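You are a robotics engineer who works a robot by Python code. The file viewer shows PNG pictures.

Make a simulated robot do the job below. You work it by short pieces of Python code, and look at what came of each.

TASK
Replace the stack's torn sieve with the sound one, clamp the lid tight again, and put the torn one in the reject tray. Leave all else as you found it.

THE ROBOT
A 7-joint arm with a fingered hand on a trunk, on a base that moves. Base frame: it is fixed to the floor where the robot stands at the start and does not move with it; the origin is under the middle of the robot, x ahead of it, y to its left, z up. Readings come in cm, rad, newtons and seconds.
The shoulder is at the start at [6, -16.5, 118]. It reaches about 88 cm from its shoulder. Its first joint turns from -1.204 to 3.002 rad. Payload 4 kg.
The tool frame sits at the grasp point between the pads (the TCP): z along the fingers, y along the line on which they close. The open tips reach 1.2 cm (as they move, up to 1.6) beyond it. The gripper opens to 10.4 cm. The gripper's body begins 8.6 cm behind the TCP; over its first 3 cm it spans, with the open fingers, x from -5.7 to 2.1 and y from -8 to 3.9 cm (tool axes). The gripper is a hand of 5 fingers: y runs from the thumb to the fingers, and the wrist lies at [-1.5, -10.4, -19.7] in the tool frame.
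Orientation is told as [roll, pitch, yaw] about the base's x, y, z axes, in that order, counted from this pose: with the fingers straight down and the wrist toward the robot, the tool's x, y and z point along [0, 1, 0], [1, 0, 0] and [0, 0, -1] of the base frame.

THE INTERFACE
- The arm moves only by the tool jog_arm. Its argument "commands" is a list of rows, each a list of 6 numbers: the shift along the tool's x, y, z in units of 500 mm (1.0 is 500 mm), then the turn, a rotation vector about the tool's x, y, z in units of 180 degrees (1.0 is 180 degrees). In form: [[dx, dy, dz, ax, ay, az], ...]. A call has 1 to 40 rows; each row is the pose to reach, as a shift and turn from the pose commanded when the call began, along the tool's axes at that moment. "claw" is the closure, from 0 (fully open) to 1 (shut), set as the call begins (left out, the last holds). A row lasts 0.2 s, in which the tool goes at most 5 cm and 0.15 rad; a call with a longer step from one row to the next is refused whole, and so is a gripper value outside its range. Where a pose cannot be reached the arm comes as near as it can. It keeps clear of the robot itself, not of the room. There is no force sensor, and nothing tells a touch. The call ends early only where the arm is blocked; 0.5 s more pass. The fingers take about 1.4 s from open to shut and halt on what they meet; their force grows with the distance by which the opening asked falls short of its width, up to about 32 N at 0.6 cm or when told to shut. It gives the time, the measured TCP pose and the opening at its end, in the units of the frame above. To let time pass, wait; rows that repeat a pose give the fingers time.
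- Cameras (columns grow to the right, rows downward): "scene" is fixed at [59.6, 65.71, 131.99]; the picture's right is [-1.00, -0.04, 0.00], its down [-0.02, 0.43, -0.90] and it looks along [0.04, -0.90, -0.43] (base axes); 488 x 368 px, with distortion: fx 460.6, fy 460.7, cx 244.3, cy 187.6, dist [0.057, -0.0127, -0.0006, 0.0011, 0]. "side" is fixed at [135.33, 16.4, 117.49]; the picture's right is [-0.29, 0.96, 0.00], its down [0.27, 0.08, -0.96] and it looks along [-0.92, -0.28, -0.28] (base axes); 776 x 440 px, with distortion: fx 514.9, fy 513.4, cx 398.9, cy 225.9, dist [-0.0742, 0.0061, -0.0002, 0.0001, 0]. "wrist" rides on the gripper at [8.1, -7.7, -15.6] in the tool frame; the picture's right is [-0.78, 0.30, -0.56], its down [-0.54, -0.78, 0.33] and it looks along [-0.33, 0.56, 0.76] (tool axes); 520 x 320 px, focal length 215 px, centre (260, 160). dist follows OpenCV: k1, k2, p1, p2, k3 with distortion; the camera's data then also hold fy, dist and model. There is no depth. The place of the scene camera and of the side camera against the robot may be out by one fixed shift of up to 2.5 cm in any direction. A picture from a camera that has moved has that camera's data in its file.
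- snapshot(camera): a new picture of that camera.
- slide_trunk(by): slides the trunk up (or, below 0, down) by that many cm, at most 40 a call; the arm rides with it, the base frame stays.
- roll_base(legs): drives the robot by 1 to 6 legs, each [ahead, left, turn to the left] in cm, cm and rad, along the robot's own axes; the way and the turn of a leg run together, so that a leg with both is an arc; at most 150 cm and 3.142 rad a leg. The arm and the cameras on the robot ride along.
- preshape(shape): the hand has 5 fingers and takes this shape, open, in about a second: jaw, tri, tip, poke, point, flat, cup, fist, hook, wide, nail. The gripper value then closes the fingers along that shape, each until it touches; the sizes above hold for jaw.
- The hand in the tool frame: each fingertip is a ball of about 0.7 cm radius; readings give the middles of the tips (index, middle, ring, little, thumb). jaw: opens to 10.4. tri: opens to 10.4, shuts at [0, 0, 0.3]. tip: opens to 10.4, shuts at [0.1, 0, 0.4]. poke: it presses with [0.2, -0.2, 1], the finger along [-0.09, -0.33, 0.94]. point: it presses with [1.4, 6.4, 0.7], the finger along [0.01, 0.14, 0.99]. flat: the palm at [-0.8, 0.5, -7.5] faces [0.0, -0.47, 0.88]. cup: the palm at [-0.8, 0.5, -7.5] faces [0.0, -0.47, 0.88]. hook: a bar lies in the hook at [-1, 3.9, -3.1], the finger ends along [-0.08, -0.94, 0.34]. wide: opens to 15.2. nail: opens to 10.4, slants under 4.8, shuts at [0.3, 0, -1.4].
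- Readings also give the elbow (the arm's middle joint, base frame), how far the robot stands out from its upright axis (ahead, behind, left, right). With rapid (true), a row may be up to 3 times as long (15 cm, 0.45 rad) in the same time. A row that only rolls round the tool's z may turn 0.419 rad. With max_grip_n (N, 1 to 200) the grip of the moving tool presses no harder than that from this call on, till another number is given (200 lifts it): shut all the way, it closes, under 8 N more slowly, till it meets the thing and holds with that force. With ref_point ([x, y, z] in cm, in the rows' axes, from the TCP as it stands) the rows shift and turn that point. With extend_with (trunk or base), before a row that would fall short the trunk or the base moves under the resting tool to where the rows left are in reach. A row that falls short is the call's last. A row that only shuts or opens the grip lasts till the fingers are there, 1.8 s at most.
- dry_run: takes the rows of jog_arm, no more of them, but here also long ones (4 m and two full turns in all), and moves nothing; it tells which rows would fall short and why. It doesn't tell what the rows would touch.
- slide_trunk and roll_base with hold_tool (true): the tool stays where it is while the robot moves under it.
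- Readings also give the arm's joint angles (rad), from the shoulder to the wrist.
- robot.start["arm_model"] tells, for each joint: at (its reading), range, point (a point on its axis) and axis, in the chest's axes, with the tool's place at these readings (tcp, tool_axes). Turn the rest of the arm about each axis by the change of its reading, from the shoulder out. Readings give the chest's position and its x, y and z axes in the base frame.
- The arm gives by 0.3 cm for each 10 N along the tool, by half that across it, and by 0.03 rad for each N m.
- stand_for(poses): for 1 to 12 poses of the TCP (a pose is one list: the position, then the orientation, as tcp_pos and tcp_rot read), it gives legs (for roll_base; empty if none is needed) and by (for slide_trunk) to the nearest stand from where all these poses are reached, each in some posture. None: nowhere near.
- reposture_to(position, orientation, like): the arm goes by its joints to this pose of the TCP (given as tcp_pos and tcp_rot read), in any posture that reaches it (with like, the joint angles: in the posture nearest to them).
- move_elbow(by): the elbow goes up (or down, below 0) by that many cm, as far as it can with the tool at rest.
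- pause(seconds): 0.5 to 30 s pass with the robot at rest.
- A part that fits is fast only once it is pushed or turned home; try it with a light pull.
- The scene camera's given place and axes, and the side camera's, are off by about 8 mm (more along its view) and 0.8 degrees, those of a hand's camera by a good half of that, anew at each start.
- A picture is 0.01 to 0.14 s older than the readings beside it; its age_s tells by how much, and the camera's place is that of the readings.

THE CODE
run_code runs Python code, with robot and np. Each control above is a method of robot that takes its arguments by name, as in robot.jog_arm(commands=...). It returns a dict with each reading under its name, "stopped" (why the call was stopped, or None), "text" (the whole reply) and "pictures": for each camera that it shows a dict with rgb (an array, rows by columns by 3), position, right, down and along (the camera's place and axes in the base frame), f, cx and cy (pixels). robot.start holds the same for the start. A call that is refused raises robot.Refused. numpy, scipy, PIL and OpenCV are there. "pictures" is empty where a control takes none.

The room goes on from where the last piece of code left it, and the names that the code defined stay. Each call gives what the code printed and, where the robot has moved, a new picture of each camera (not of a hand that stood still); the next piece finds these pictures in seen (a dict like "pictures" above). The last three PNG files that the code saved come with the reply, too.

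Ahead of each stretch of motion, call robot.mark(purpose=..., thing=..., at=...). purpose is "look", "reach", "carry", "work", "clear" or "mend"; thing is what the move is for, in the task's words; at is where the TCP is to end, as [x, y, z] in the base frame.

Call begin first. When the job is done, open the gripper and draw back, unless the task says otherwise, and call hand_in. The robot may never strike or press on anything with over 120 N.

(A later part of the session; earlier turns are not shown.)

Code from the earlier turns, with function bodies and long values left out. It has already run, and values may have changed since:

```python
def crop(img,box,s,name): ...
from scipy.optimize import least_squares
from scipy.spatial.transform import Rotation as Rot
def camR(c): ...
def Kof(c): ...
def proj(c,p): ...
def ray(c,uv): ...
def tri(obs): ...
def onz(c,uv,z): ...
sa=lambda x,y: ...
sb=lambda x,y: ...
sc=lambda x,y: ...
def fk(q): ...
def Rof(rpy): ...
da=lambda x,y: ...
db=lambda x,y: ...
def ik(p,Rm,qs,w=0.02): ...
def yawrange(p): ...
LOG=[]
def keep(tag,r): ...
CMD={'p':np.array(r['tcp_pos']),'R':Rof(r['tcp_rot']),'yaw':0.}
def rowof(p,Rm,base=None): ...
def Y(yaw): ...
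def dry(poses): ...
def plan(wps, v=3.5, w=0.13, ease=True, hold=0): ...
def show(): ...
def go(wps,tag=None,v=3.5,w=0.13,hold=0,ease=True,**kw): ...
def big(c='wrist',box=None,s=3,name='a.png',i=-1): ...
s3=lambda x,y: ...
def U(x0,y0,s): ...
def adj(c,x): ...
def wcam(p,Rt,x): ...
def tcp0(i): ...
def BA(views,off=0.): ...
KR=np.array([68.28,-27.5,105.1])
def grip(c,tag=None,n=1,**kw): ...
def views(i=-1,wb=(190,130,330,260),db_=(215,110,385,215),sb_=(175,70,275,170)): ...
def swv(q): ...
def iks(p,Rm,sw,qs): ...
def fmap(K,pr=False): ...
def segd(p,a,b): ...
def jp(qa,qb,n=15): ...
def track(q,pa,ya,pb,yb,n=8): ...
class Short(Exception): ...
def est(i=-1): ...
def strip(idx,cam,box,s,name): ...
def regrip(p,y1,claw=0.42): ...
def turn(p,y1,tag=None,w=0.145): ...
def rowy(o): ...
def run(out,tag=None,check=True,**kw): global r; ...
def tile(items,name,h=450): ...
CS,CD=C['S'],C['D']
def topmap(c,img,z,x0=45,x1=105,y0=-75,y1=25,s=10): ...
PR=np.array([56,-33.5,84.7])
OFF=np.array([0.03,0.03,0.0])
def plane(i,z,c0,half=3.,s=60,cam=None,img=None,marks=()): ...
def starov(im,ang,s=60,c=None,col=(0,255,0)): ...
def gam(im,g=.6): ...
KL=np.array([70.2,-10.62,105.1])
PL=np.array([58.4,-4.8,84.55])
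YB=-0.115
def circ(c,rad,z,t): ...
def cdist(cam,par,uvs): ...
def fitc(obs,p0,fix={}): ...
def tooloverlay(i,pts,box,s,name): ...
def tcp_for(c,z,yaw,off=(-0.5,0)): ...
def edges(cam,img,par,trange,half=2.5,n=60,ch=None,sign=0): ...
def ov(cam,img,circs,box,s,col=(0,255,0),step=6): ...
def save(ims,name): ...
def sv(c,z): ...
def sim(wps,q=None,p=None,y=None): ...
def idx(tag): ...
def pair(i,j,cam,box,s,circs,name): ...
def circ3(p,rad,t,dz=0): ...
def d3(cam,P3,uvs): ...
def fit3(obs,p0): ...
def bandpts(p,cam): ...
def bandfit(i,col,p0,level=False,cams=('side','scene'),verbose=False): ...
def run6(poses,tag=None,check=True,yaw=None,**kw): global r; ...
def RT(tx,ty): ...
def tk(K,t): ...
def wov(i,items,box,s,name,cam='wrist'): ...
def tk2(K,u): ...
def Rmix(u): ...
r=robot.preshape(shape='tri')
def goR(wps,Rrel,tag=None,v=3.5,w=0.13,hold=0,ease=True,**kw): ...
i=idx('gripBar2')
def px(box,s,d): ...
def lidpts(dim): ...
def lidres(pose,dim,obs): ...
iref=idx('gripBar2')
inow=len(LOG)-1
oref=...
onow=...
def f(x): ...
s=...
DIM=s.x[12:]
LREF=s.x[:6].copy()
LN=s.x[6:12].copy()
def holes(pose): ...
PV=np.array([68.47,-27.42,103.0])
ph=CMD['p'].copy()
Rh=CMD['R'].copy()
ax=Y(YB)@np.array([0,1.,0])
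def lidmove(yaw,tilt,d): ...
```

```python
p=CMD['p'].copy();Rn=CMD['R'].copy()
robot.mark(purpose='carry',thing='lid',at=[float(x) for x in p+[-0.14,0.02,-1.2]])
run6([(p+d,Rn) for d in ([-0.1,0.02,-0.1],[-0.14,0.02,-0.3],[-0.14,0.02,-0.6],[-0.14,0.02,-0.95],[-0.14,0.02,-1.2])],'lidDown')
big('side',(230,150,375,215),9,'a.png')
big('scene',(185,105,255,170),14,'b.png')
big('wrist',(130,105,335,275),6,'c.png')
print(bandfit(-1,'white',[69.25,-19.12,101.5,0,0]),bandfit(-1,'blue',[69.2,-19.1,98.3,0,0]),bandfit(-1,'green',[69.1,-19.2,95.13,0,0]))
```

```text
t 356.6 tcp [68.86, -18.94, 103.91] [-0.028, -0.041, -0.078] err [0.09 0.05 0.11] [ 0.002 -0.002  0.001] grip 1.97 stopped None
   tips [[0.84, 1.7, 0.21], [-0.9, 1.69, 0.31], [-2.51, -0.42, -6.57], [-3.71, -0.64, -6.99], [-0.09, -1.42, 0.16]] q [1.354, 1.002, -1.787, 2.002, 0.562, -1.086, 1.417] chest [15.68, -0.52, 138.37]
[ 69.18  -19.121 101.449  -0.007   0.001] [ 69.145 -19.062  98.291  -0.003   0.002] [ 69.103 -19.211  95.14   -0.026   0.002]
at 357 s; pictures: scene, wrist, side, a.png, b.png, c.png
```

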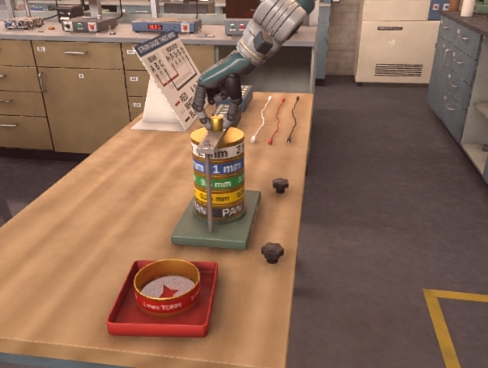

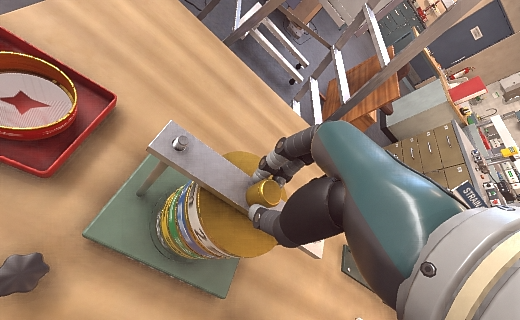

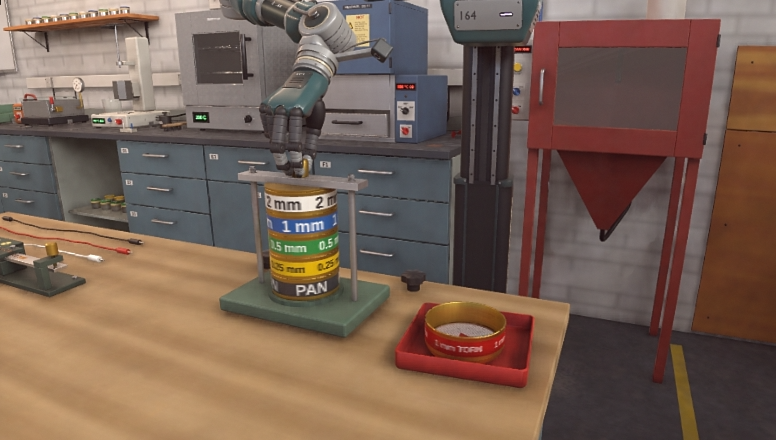

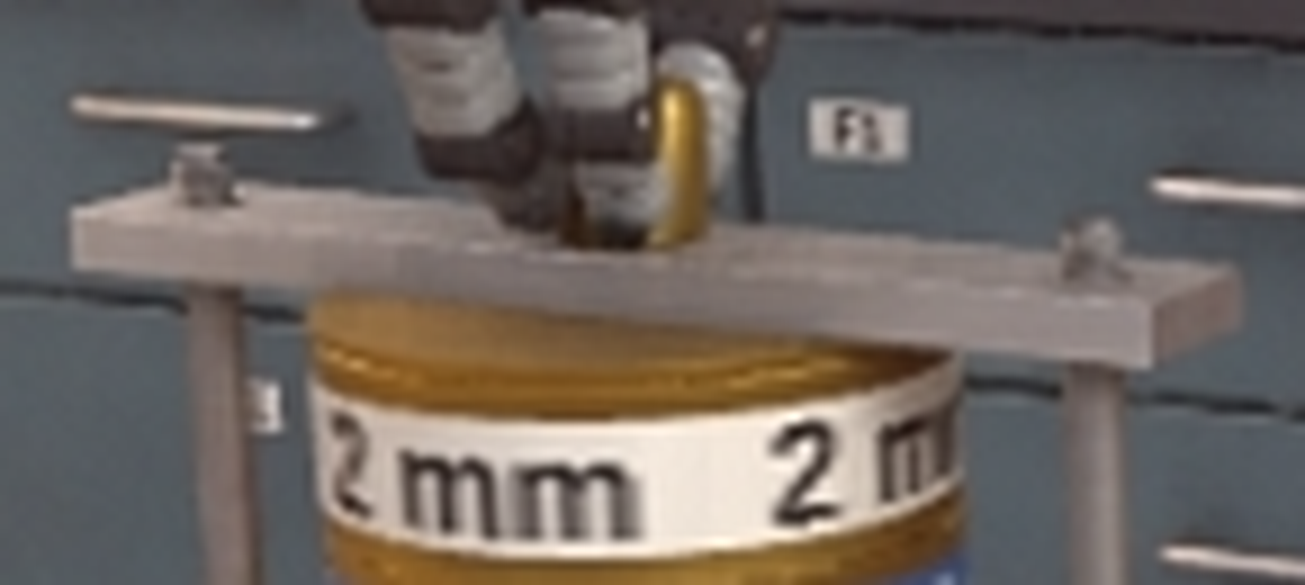

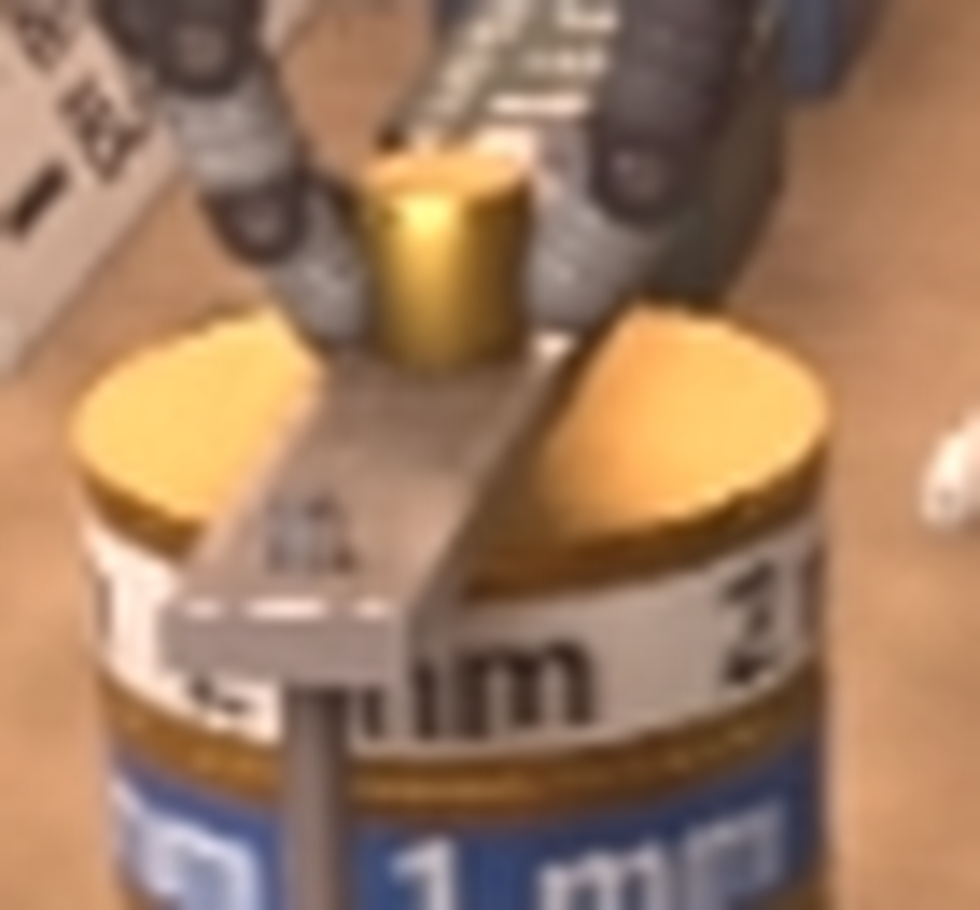

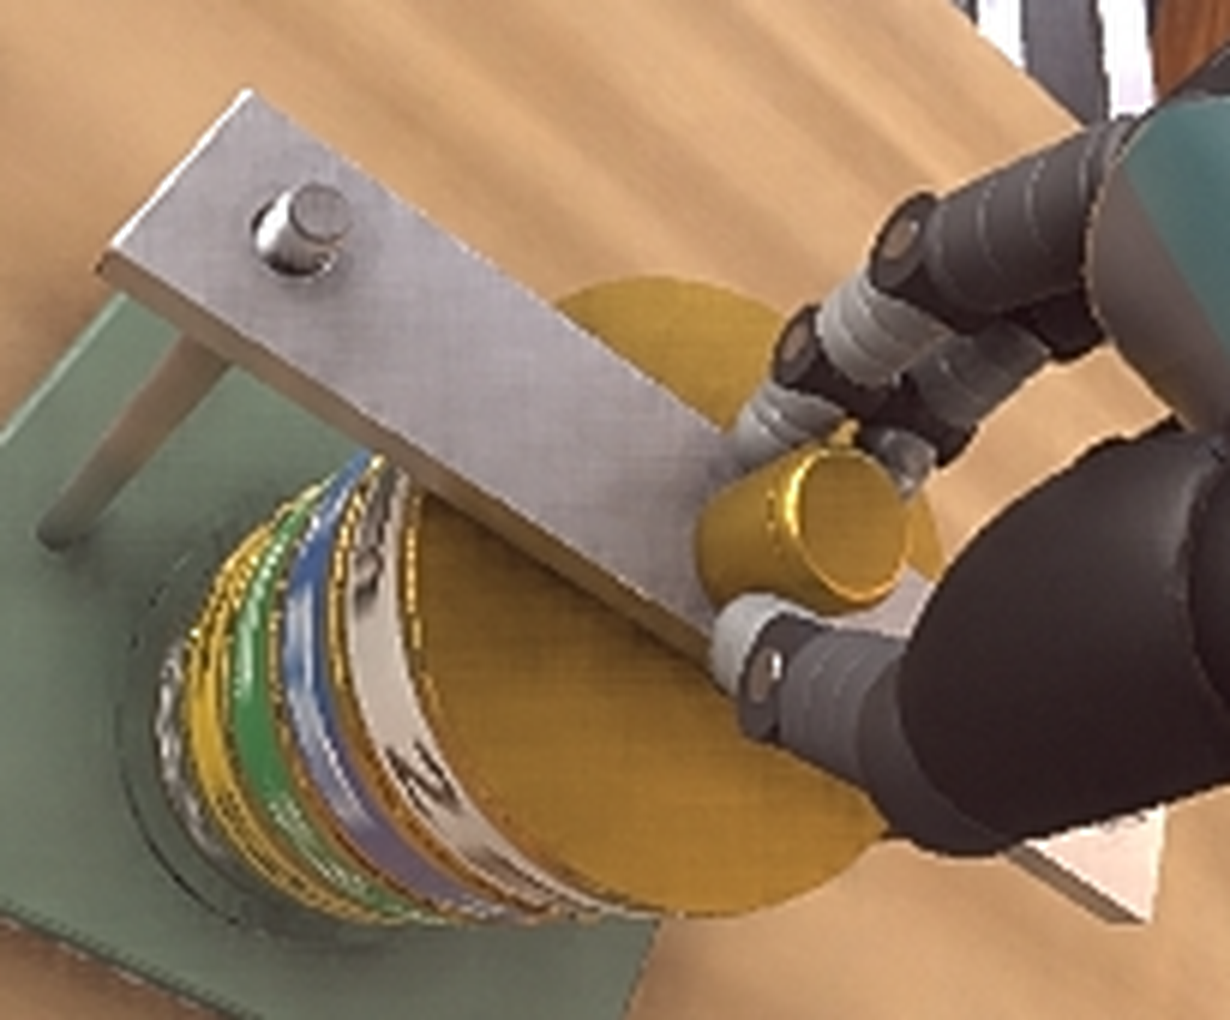

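```python
for t in ['atR','gripR','turnR1','turnR1b','turnR2','pullR2','turnR3','turnR4','turnR5','turnR6','liftR','overPR','downPR','relPR','overL','gripL','turnL1','turnL2','turnL3','turnL4','turnL5','turnL6','downPL','relPL']:
    i=idx(t); L=LOG[i]['r'];print(t,L['clock'],L['tcp_pos'],L['tcp_rot'],L['grip_width'],[L['fingertips'][k] for k in (0,1,4)],L['joint angles'])
print(KR,KL,OFF,PR,PL)
strip([idx('turnR6'),idx('liftR'),idx('downPR')],'wrist',(205,150,315,250),4,'a.png')
strip([idx('turnL6'),idx('downPL'),idx('relPL')],'wrist',(205,150,315,250),4,'b.png')
strip([idx('start'),idx('turnR6'),idx('liftR')],'side',(232,135,276,190),9,'c.png')
```

```text
atR 24.4 [68.36, -27.76, 105.05] [-0.005, 0.004, -1.662] 6.7 [[0.88, 3.93, 0.4], [-0.95, 4.17, 0.44], [0.0, -4.16, 0.21]] [1.325, 0.794, -1.611, 1.635, 1.007, -1.899, 2.501]
gripR 26.0 [68.29, -27.36, 105.0] [-0.005, 0.004, -1.66] 3.25 [[0.92, 2.16, 0.42], [-0.94, 2.32, 0.4], [0.05, -2.58, 0.25]] [1.325, 0.792, -1.609, 1.639, 1.009, -1.902, 2.505]
turnR1 31.1 [68.41, -27.43, 105.22] [-0.001, -0.006, 1.472] 2.41 [[1.14, 2.08, 0.36], [-0.68, 2.2, 0.35], [0.06, -2.51, 0.24]] [1.41, 1.079, -1.721, 1.396, 2.218, -1.073, -1.419]
turnR1b 34.1 [68.33, -27.44, 105.25] [-0.005, -0.008, 3.047] 2.38 [[0.97, 2.1, 0.41], [-0.95, 2.02, 0.47], [0.12, -2.38, 0.33]] [1.464, 0.66, -1.801, 1.028, 1.937, -1.859, -2.683]
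turnR2 46.7 [68.21, -27.56, 105.42] [-0.001, -0.005, 3.048] 2.3 [[0.89, 2.04, 0.36], [-0.99, 2.11, 0.41], [-0.35, -2.57, 0.26]] [1.429, 0.67, -1.717, 1.038, 1.885, -1.894, -2.663]
pullR2 47.3 [68.22, -27.58, 105.47] [-0.001, -0.006, 3.046] 2.27 [[0.89, 2.04, 0.36], [-0.77, 2.16, 0.36], [-0.35, -2.32, 0.35]] [1.431, 0.67, -1.716, 1.038, 1.887, -1.899, -2.66]
turnR3 60.4 [68.31, -27.47, 105.52] [-0.001, -0.002, 3.052] 2.55 [[0.75, 2.21, 0.43], [-0.83, 2.18, 0.41], [0.1, -2.43, 0.24]] [1.426, 0.672, -1.712, 1.044, 1.876, -1.892, -2.663]
turnR4 73.0 [68.3, -27.31, 105.8] [-0.013, -0.005, 3.054] 2.43 [[0.84, 2.24, 0.38], [-1.02, 1.97, 0.38], [-0.05, -2.36, 0.27]] [1.435, 0.674, -1.728, 1.044, 1.894, -1.885, -2.674]
turnR5 85.5 [68.35, -27.35, 105.88] [-0.01, -0.001, 3.049] 2.55 [[0.78, 2.3, 0.39], [-0.96, 2.09, 0.39], [0.08, -2.44, 0.31]] [1.426, 0.677, -1.698, 1.047, 1.876, -1.897, -2.665]
turnR6 97.6 [68.11, -27.54, 106.22] [-0.004, 0.0, 3.048] 2.49 [[0.74, 2.2, 0.43], [-1.08, 2.11, 0.36], [-0.25, -2.43, 0.3]] [1.449, 0.677, -1.724, 1.051, 1.895, -1.899, -2.658]
liftR 99.7 [68.26, -27.44, 108.69] [-0.003, -0.002, 3.048] 2.48 [[0.74, 2.2, 0.43], [-1.08, 2.11, 0.36], [-0.25, -2.43, 0.3]] [1.48, 0.691, -1.705, 1.079, 1.904, -1.941, -2.632]
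overPR 104.2 [55.98, -33.43, 85.43] [0.005, -0.003, 1.0] 2.48 [[0.74, 2.2, 0.43], [-1.08, 2.11, 0.36], [-0.25, -2.43, 0.3]] [0.86, 1.244, -1.721, 1.48, 2.464, -0.422, -1.616]
downPR 105.2 [55.94, -33.38, 84.67] [0.002, -0.005, 0.999] 2.49 [[0.74, 2.2, 0.43], [-1.08, 2.11, 0.36], [-0.25, -2.43, 0.3]] [0.831, 1.225, -1.696, 1.449, 2.489, -0.428, -1.649]
relPR 108.0 [55.91, -33.53, 90.07] [0.004, -0.003, 0.999] 6.56 [[0.8, 4.06, 0.4], [-0.88, 3.9, 0.31], [0.0, -4.09, 0.28]] [1.031, 1.339, -1.817, 1.611, 2.339, -0.445, -1.45]
overL 112.8 [70.13, -10.66, 108.61] [-0.004, 0.0, -1.667] 6.56 [[0.8, 4.06, 0.4], [-0.88, 3.9, 0.31], [0.0, -4.09, 0.28]] [1.532, 0.363, -1.808, 1.468, 1.328, -1.923, 2.763]
gripL 115.4 [69.98, -10.72, 104.98] [-0.004, 0.0, -1.665] 3.32 [[0.75, 2.19, 0.42], [-0.86, 2.04, 0.44], [-0.02, -2.71, 0.26]] [1.51, 0.337, -1.885, 1.428, 1.328, -1.838, 2.777]
turnL1 122.8 [70.18, -10.6, 105.06] [-0.003, -0.001, 3.052] 2.55 [[0.69, 2.22, 0.39], [-1.06, 2.1, 0.4], [-0.32, -2.45, 0.19]] [1.457, 0.326, -1.82, 0.923, 2.061, -1.785, -2.471]
turnL2 137.1 [70.21, -10.36, 105.5] [-0.011, 0.002, 3.049] 2.52 [[0.82, 2.39, 0.38], [-0.93, 2.09, 0.33], [-0.04, -2.41, 0.28]] [1.475, 0.339, -1.827, 0.946, 2.077, -1.778, -2.463]
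turnL3 150.9 [70.17, -10.47, 105.67] [-0.006, -0.006, 3.047] 2.44 [[0.77, 2.17, 0.33], [-0.86, 2.13, 0.42], [-0.06, -2.46, 0.24]] [1.475, 0.332, -1.836, 0.934, 2.086, -1.784, -2.466]
turnL4 163.4 [70.14, -10.34, 105.68] [-0.007, -0.002, 3.055] 2.3 [[0.89, 2.13, 0.46], [-1.31, 1.75, 0.41], [0.38, -2.54, 0.35]] [1.482, 0.328, -1.843, 0.934, 2.089, -1.784, -2.473]
turnL5 176.8 [70.27, -10.26, 105.9] [-0.013, 0.004, 3.046] 2.44 [[1.06, 2.21, 0.4], [-0.91, 2.15, 0.45], [0.09, -2.37, 0.3]] [1.482, 0.337, -1.831, 0.948, 2.086, -1.778, -2.461]
turnL6 189.5 [70.18, -10.78, 106.38] [-0.004, 0.0, 3.1] 2.61 [[0.68, 2.18, 0.4], [-1.19, 1.97, 0.44], [-0.09, -2.39, 0.35]] [1.496, 0.326, -1.848, 0.946, 2.075, -1.803, -2.501]
downPL 195.6 [58.29, -4.81, 84.64] [-0.002, 0.0, 0.302] 2.58 [[0.72, 2.08, 0.34], [-1.02, 1.99, 0.3], [-0.15, -2.47, 0.3]] [0.899, 0.67, -1.857, 1.801, 0.063, -0.918, 1.524]
relPL 198.9 [58.31, -4.78, 89.98] [-0.002, 0.002, 0.302] 5.67 [[0.91, 3.6, 0.4], [-0.89, 3.61, 0.36], [-0.02, -3.73, 0.19]] [0.986, 0.728, -1.843, 1.957, 0.161, -1.007, 1.47]
[ 68.28 -27.5  105.1 ] [ 70.2  -10.62 105.1 ] [0.03 0.03 0.  ] [ 56.  -33.5  84.7] [58.4  -4.8  84.55]
at 357 s; pictures: a.png, b.png, c.png
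```

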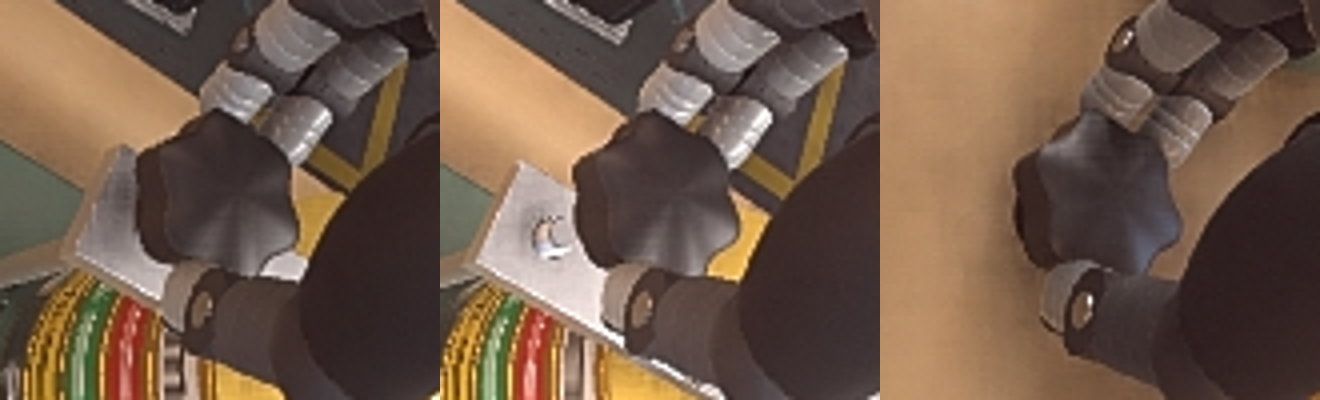

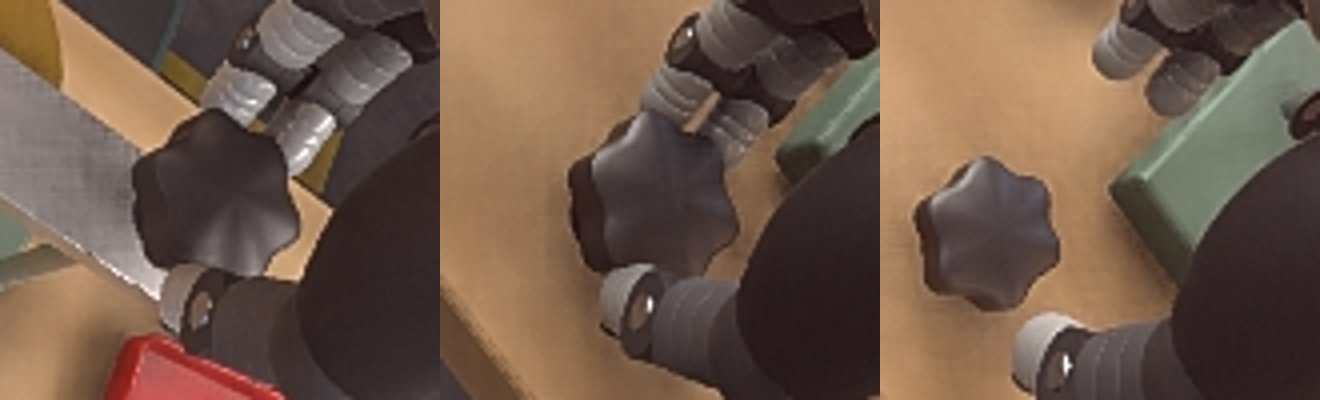

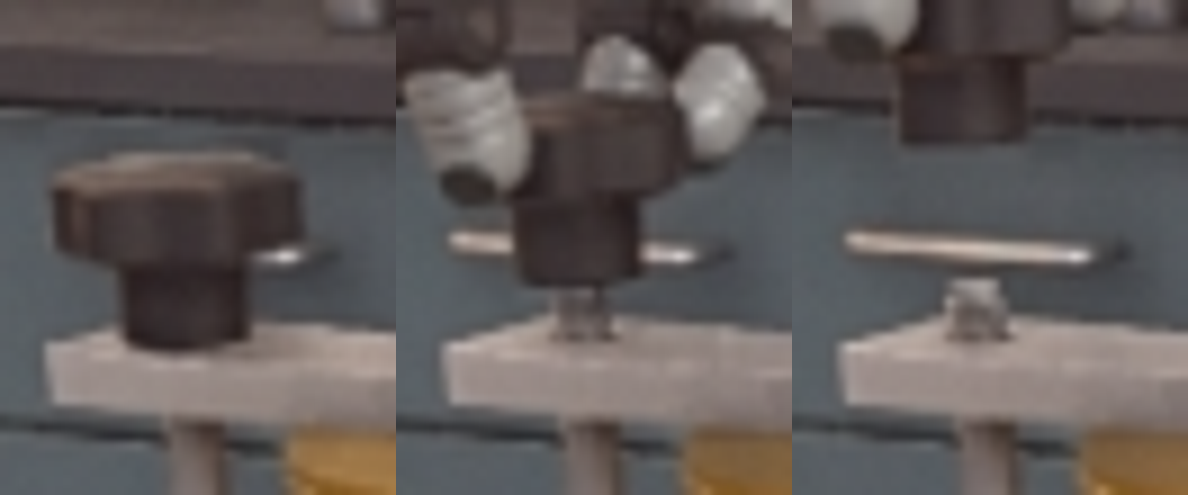

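```python
p=CMD['p'].copy();Rn=CMD['R'].copy()
robot.mark(purpose='clear',thing='lid',at=[float(p[0]),float(p[1]),107.0])
rv=Rot.from_matrix(Rn@Y(-0.05).T).as_rotvec()
def Rm_(u): return Rot.from_rotvec(rv*(1-u)).as_matrix()@Y(-0.05)
run6([(p,Rn)]*2+[(p+[0,0,0.6],Rm_(0.1)),(p+[0,0.1,1.9],Rm_(0.5)),(p+[-0.1,0.5,3.4],Rm_(1))],claw=0.42,max_grip_n=200,yaw=-0.05)
GL=np.array([58.35,-4.8,84.6])
robot.mark(purpose='reach',thing='left clamp knob',at=[float(x) for x in GL])
go([((66,-16,108.3),0.02),((59.5,-8,106),0.2),((58.35,-4.8,97),0.31),((58.35,-4.8,89),0.31),(GL,0.31)],'atKL',v=3.6)
save([starov(gam(plane(k,85.05,(58.35,-4.8))),0.31+np.pi/6) for k in (idx('relPL'),-1)],'a.png')
strip([idx('downPL'),-1],'wrist',(195,140,315,270),4,'b.png')
strip([idx('start'),idx('overG'),-1],'side',(230,150,375,215),3,'c.png')
```

```text
t 359.4 tcp [68.62, -18.54, 107.16] [0.005, 0.002, -0.05] err [-0.05 -0.05 -0.04] [ 0.005  0.002 -0.   ] grip 5.92 stopped None
   tips [[0.89, 3.75, 0.41], [-0.83, 3.74, 0.39], [-2.44, -0.73, -5.56], [-3.74, -0.76, -6.18], [0.07, -3.81, 0.36]] q [1.445, 1.028, -1.775, 2.026, 0.724, -1.079, 1.323] chest [15.59, -0.33, 138.14]
t 362.4 tcp [58.48, -4.88, 84.69] [-0.002, 0.004, 0.31] err [ 0.13 -0.08  0.09] [-0.003  0.003  0.   ] grip 5.92 stopped None
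   tips [[0.89, 3.75, 0.41], [-0.83, 3.74, 0.39], [-2.44, -0.73, -5.56], [-3.74, -0.76, -6.18], [0.07, -3.81, 0.36]] q [0.962, 0.661, -1.934, 1.806, 0.07, -0.909, 1.576] chest [15.65, -0.43, 138.29]
at 362 s; pictures: scene, wrist, side, a.png, b.png, c.png
```

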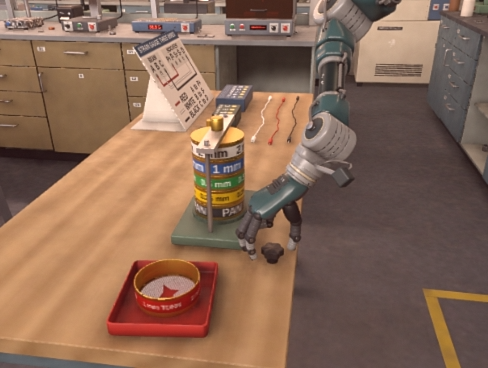

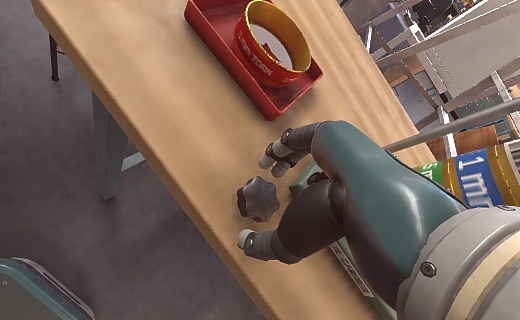

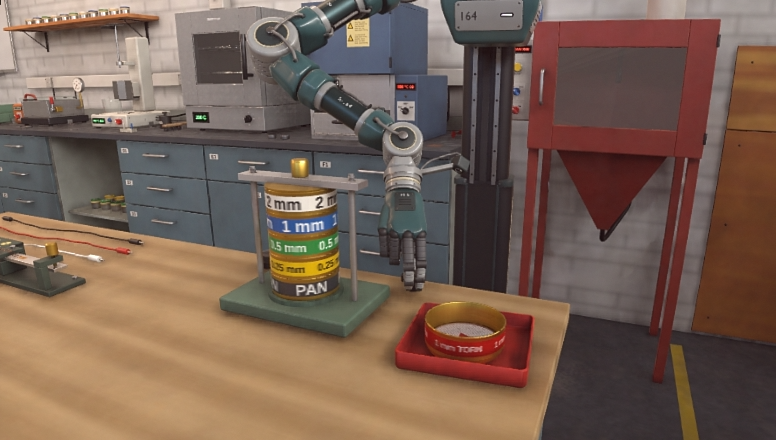

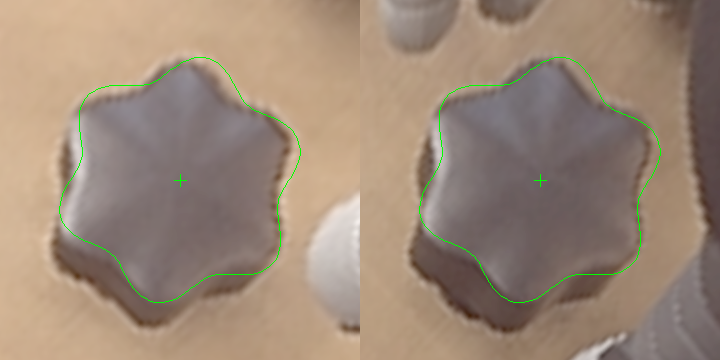

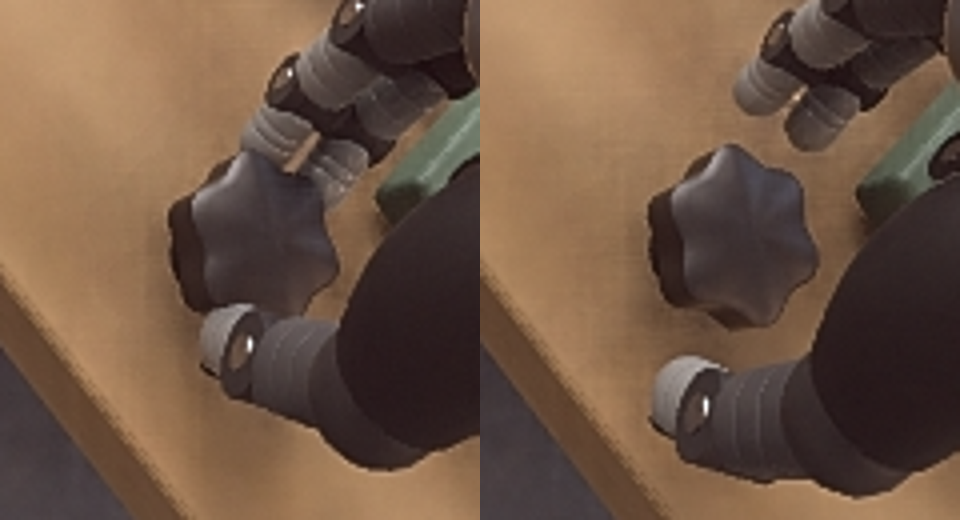

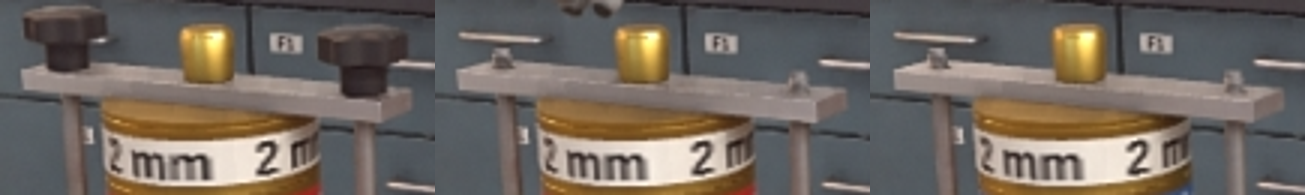

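```python
grip(1.0,'gripKL',n=1)
ft=np.array(r['fingertips'])
assert 1.8<ft[0,1]<2.6 and 1.7<ft[1,1]<2.6 and -2.9<ft[4,1]<-2.0,ft
robot.mark(purpose='carry',thing='left clamp knob',at=[70.2,-10.62,105.9])
go([((58.35,-4.8,88),0.36),((58.6,-4.9,99),1.0),((61,-6,106.5),1.7),((67.5,-9.3,108.6),2.6),((70.2,-10.62,108),3.0),((70.2,-10.62,106.7),3.05)],'overRodL',v=3.2,w=0.14)
strip([idx('turnL6'),idx('downPL'),-1],'wrist',(205,150,315,250),4,'a.png')
strip([idx('turnL5'),idx('turnL6'),-1],'side',(328,135,376,195),9,'b.png')
strip([idx('turnL5'),idx('turnL6'),-1],'scene',(185,105,230,160),10,'c.png')
```

```text
t 363.9 tcp [58.48, -4.88, 84.69] [-0.002, 0.004, 0.31] err [ 0.13 -0.08  0.09] [-0.003  0.003  0.   ] grip 3.35 stopped None
   tips [[0.96, 2.16, 0.45], [-0.89, 2.24, 0.45], [-2.44, -0.73, -5.56], [-3.57, -0.8, -6.18], [0.02, -2.7, 0.3]] q [0.96, 0.66, -1.934, 1.806, 0.068, -0.911, 1.576] chest [15.64, -0.43, 138.28]
t 369.6 tcp [70.23, -10.65, 106.84] [-0.001, 0.002, 3.047] err [ 0.03 -0.03  0.14] [ 0.001 -0.002 -0.003] grip 2.54 stopped None
   tips [[1.03, 2.1, 0.37], [-0.92, 2.08, 0.3], [-2.47, -0.53, -6.53], [-3.71, -0.41, -7.1], [-0.18, -2.41, 0.28]] q [1.464, 0.342, -1.768, 0.951, 2.033, -1.819, -2.435] chest [15.72, -0.24, 138.45]
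at 370 s; pictures: scene, wrist, side, a.png, b.png, c.png
```

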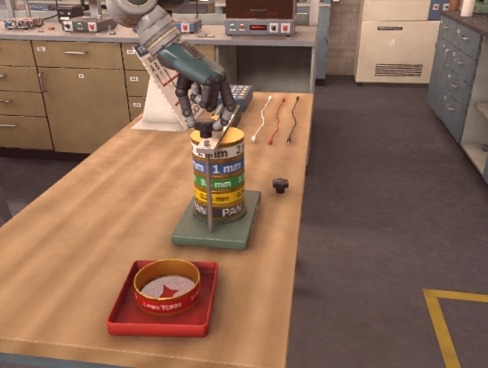

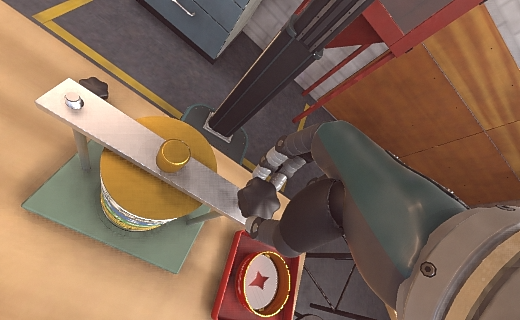

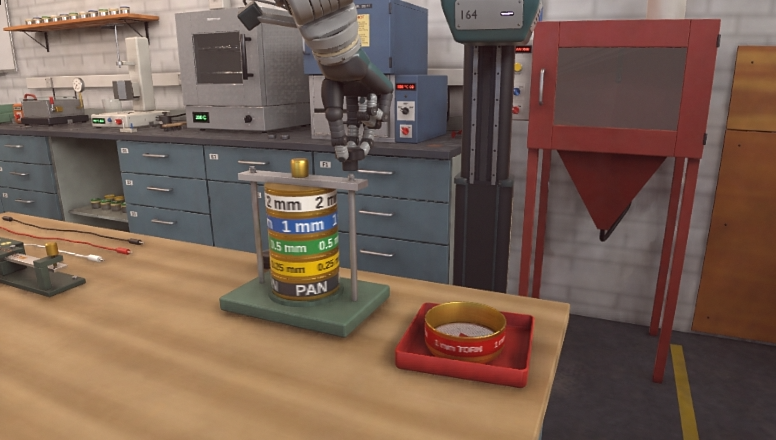

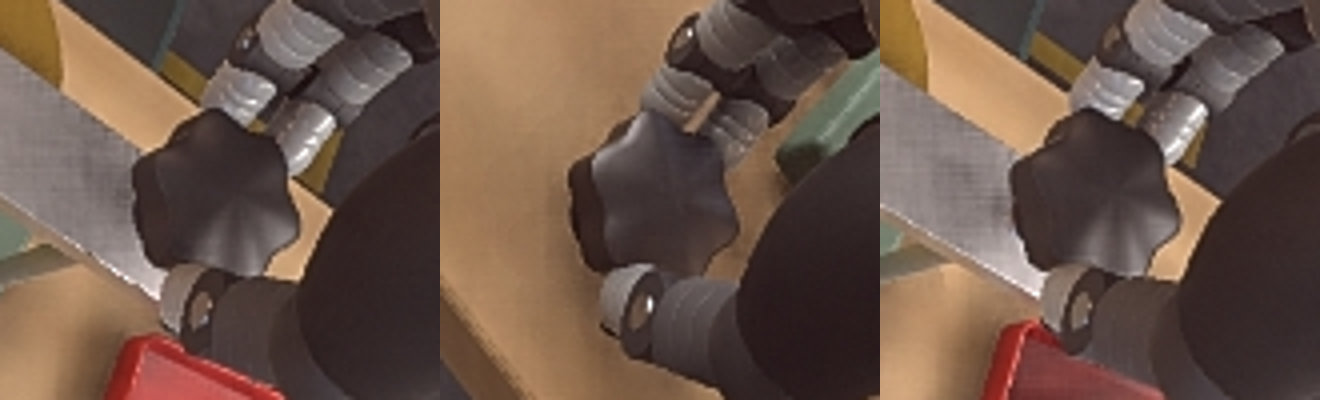

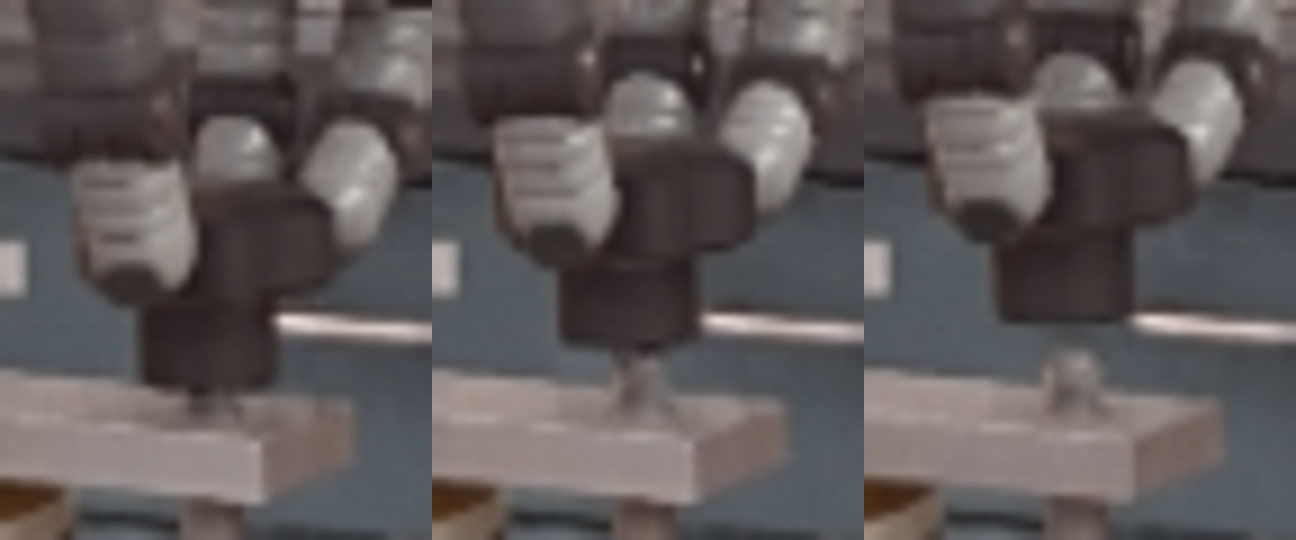

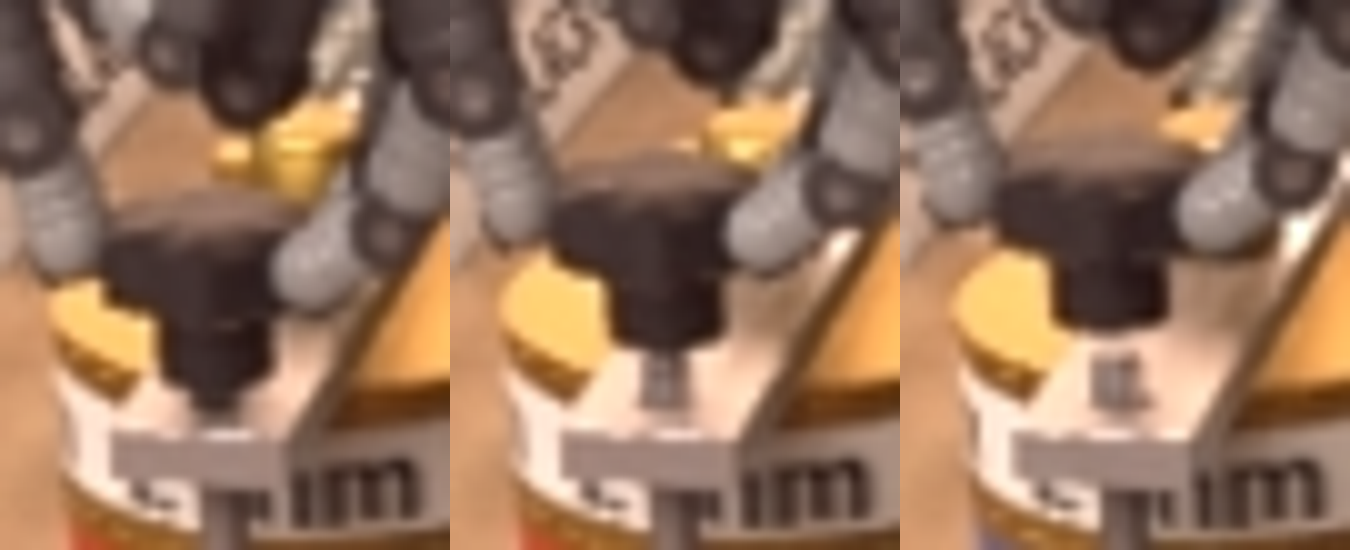

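```python
AL=np.array([70.17,-10.57])
go([((AL[0],AL[1],105.8),3.05)],'onRodL',v=0.3,ease=False)
robot.mark(purpose='work',thing='left clamp knob: screw it on',at=[70.2,-10.62,105.1])
turn((70.19,-10.6,105.62),-1.139,'inL1')
run([np.r_[70.19,-10.6,106.15,-1.139]],'pullL1')
strip([idx('onRodL'),idx('inL1'),-1],'side',(328,135,376,195),9,'b.png')
strip([idx('onRodL'),idx('inL1'),-1],'scene',(185,105,230,160),10,'c.png')
```

```text
t 370.7 tcp [70.25, -10.44, 105.92] [-0.002, 0.001, 3.049] err [0.08 0.13 0.12] [ 0.002 -0.001 -0.001] grip 2.54 stopped None
   tips [[1.03, 2.1, 0.37], [-0.92, 2.08, 0.3], [-2.47, -0.53, -6.53], [-3.71, -0.41, -7.1], [-0.07, -2.36, 0.32]] q [1.447, 0.337, -1.766, 0.941, 2.025, -1.808, -2.443] chest [15.6, -0.18, 138.42]
t 377.3 tcp [70.24, -10.74, 105.9] [0.001, -0.002, -1.135] err [ 0.05 -0.14  0.28] [-0.001 -0.002  0.004] grip 2.54 stopped None
   tips [[0.78, 2.12, 0.37], [-1.03, 2.03, 0.3], [-2.47, -0.53, -6.53], [-3.71, -0.41, -7.1], [-0.07, -2.36, 0.32]] q [1.426, 0.473, -1.765, 1.679, 0.96, -1.803, 2.377] chest [15.84, -0.23, 138.51]
t 377.7 tcp [70.27, -10.58, 105.76] [-0.002, 0.0, -1.134] err [ 0.08  0.02 -0.39] [-0.001  0.002  0.005] grip 2.54 stopped None
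   tips [[0.78, 2.12, 0.37], [-1.0, 2.12, 0.34], [-2.47, -0.53, -6.53], [-3.71, -0.41, -7.1], [-0.07, -2.36, 0.32]] q [1.428, 0.471, -1.761, 1.681, 0.963, -1.808, 2.375] chest [15.87, -0.29, 138.46]
at 378 s; pictures: scene, wrist, side, b.png, c.png
```

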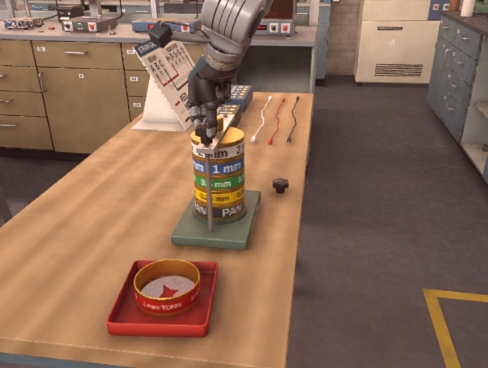

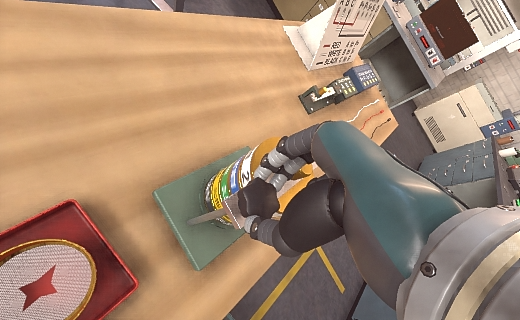

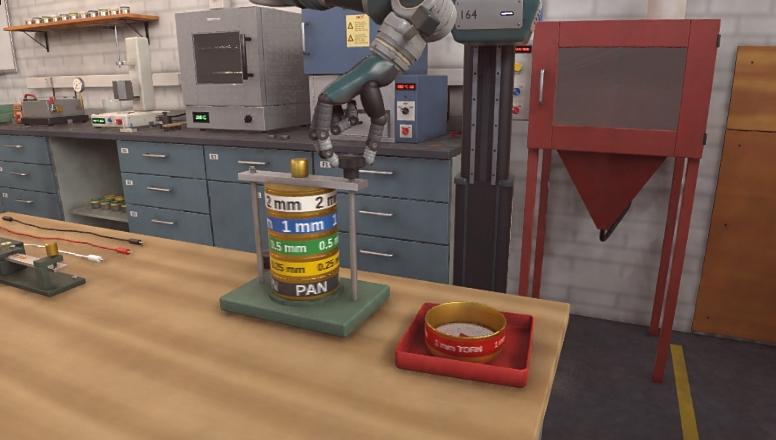

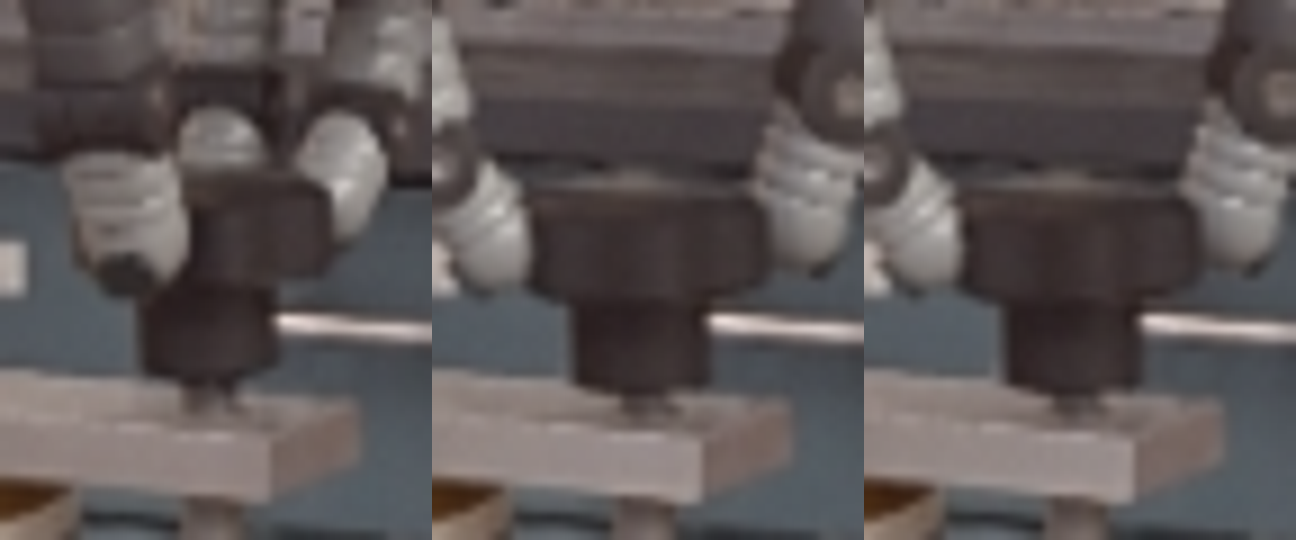

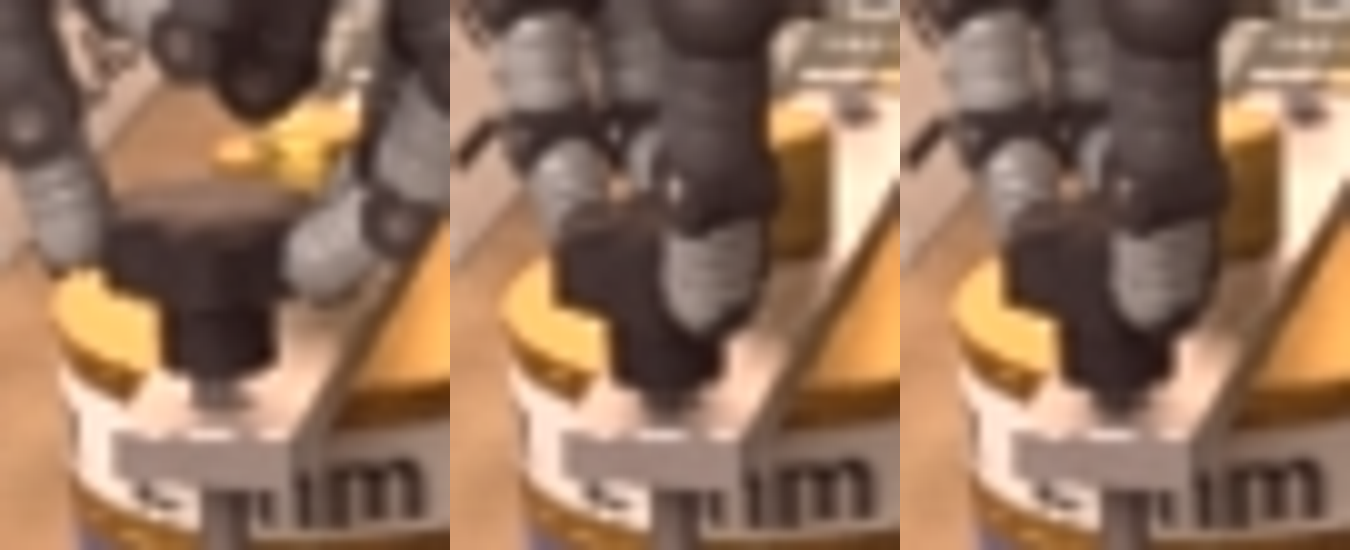

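```python
z=105.74
for k in (2,3,4):
    regrip(np.array([70.2,-10.62,z]),3.05)
    ft=np.array(r['fingertips'])
    assert 1.7<ft[0,1]<2.7 and 1.7<ft[1,1]<2.7 and -3.0<ft[4,1]<-2.0,ft
    z-=0.133
    turn((70.2,-10.62,z),-1.139,'inL%d'%k)
    if abs(r['tcp_rot'][2]+1.139)>0.03: print('resists');break
strip([idx('start'),idx('inL1'),idx('inL2'),idx('inL3'),-1],'side',(332,145,372,195),7,'b.png')
strip([idx('inL1'),idx('inL2'),idx('inL3'),-1],'wrist',(215,160,305,245),4,'a.png')
```

```text
t 381.9 tcp [70.19, -10.61, 105.79] [-0.001, -0.006, 3.05] err [-0.01  0.01  0.05] [ 0.002  0.006 -0.   ] grip 5.97 stopped None
   tips [[0.85, 3.62, 0.35], [-0.88, 3.74, 0.45], [-2.47, -0.75, -5.6], [-3.57, -0.8, -6.31], [0.05, -3.92, 0.24]] q [1.459, 0.332, -1.798, 0.93, 2.053, -1.805, -2.457] chest [15.76, -0.28, 138.16]
t 384.6 tcp [70.22, -10.77, 105.68] [0.003, -0.004, 3.05] err [ 0.02 -0.15 -0.06] [-0.003  0.004  0.   ] grip 3.04 stopped None
   tips [[0.8, 2.19, 0.37], [-0.94, 2.25, 0.39], [-2.46, -0.46, -6.5], [-3.64, -0.67, -6.96], [0.09, -2.34, 0.29]] q [1.461, 0.328, -1.799, 0.93, 2.049, -1.805, -2.454] chest [15.8, -0.38, 138.16]
t 391.2 tcp [70.36, -10.57, 105.63] [0.005, 0.0, -1.145] err [0.16 0.05 0.02] [ 0.002 -0.005 -0.006] grip 2.93 stopped None
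   tips [[0.92, 2.16, 0.38], [-0.88, 2.25, 0.33], [-2.54, -0.49, -6.61], [-3.71, -0.53, -7.05], [0.22, -2.47, 0.23]] q [1.449, 0.469, -1.782, 1.684, 0.984, -1.798, 2.396] chest [15.96, -0.11, 138.13]
t 397.1 tcp [70.26, -10.72, 105.62] [-0.001, -0.005, 3.052] err [ 0.06 -0.1   0.01] [0.001 0.005 0.002] grip 6.04 stopped None
   tips [[0.78, 3.75, 0.43], [-0.83, 3.75, 0.35], [-2.47, -0.72, -5.52], [-3.74, -0.72, -6.15], [-0.06, -3.89, 0.29]] q [1.461, 0.332, -1.796, 0.932, 2.051, -1.806, -2.459] chest [15.79, -0.3, 138.06]
t 399.0 tcp [70.25, -10.71, 105.6] [-0.001, -0.005, 3.052] err [ 0.05 -0.09 -0.01] [0.001 0.005 0.002] grip 2.94 stopped None
   tips [[0.92, 2.06, 0.37], [-0.8, 2.17, 0.39], [-2.53, -0.69, -6.04], [-3.52, -0.66, -6.7], [0.03, -2.47, 0.24]] q [1.461, 0.333, -1.796, 0.935, 2.051, -1.805, -2.456] chest [15.81, -0.27, 138.06]
t 405.6 tcp [70.29, -10.62, 105.48] [0.008, 0.002, -1.142] err [0.09 0.   0.01] [ 0.005 -0.006 -0.003] grip 2.6 stopped None
   tips [[0.81, 2.12, 0.38], [-0.94, 2.18, 0.43], [-2.51, -0.41, -6.6], [-3.72, -0.53, -7.1], [0.11, -2.56, 0.28]] q [1.421, 0.476, -1.756, 1.681, 0.958, -1.805, 2.382] chest [15.83, -0.27, 138.29]
t 410.8 tcp [70.22, -10.69, 105.56] [-0.004, 0.001, 3.054] err [ 0.02 -0.07  0.09] [ 0.004 -0.001  0.004] grip 6.04 stopped None
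   tips [[0.89, 3.73, 0.43], [-0.86, 3.71, 0.4], [-2.47, -0.7, -5.54], [-3.65, -0.81, -6.18], [0.02, -3.93, 0.34]] q [1.45, 0.337, -1.778, 0.937, 2.033, -1.805, -2.457] chest [15.71, -0.34, 138.22]
t 412.6 tcp [70.23, -10.69, 105.54] [-0.002, 0.0, 3.05] err [ 0.03 -0.07  0.07] [ 0.002 -0.     0.   ] grip 2.65 stopped None
   tips [[0.76, 2.15, 0.41], [-0.81, 2.21, 0.32], [-2.56, -0.69, -6.09], [-3.57, -0.86, -6.75], [0.06, -2.39, 0.3]] q [1.45, 0.335, -1.78, 0.935, 2.032, -1.805, -2.452] chest [15.71, -0.34, 138.22]
t 419.2 tcp [70.35, -10.73, 105.4] [0.005, -0.004, -1.141] err [ 0.15 -0.11  0.06] [-0.002 -0.006 -0.002] grip 2.49 stopped None
   tips [[0.89, 2.12, 0.37], [-0.9, 2.19, 0.41], [-2.43, -0.53, -6.49], [-3.69, -0.49, -6.96], [0.09, -2.36, 0.26]] q [1.386, 0.48, -1.716, 1.684, 0.923, -1.833, 2.368] chest [15.93, -0.09, 138.16]
at 419 s; pictures: scene, wrist, side, b.png, a.png
```

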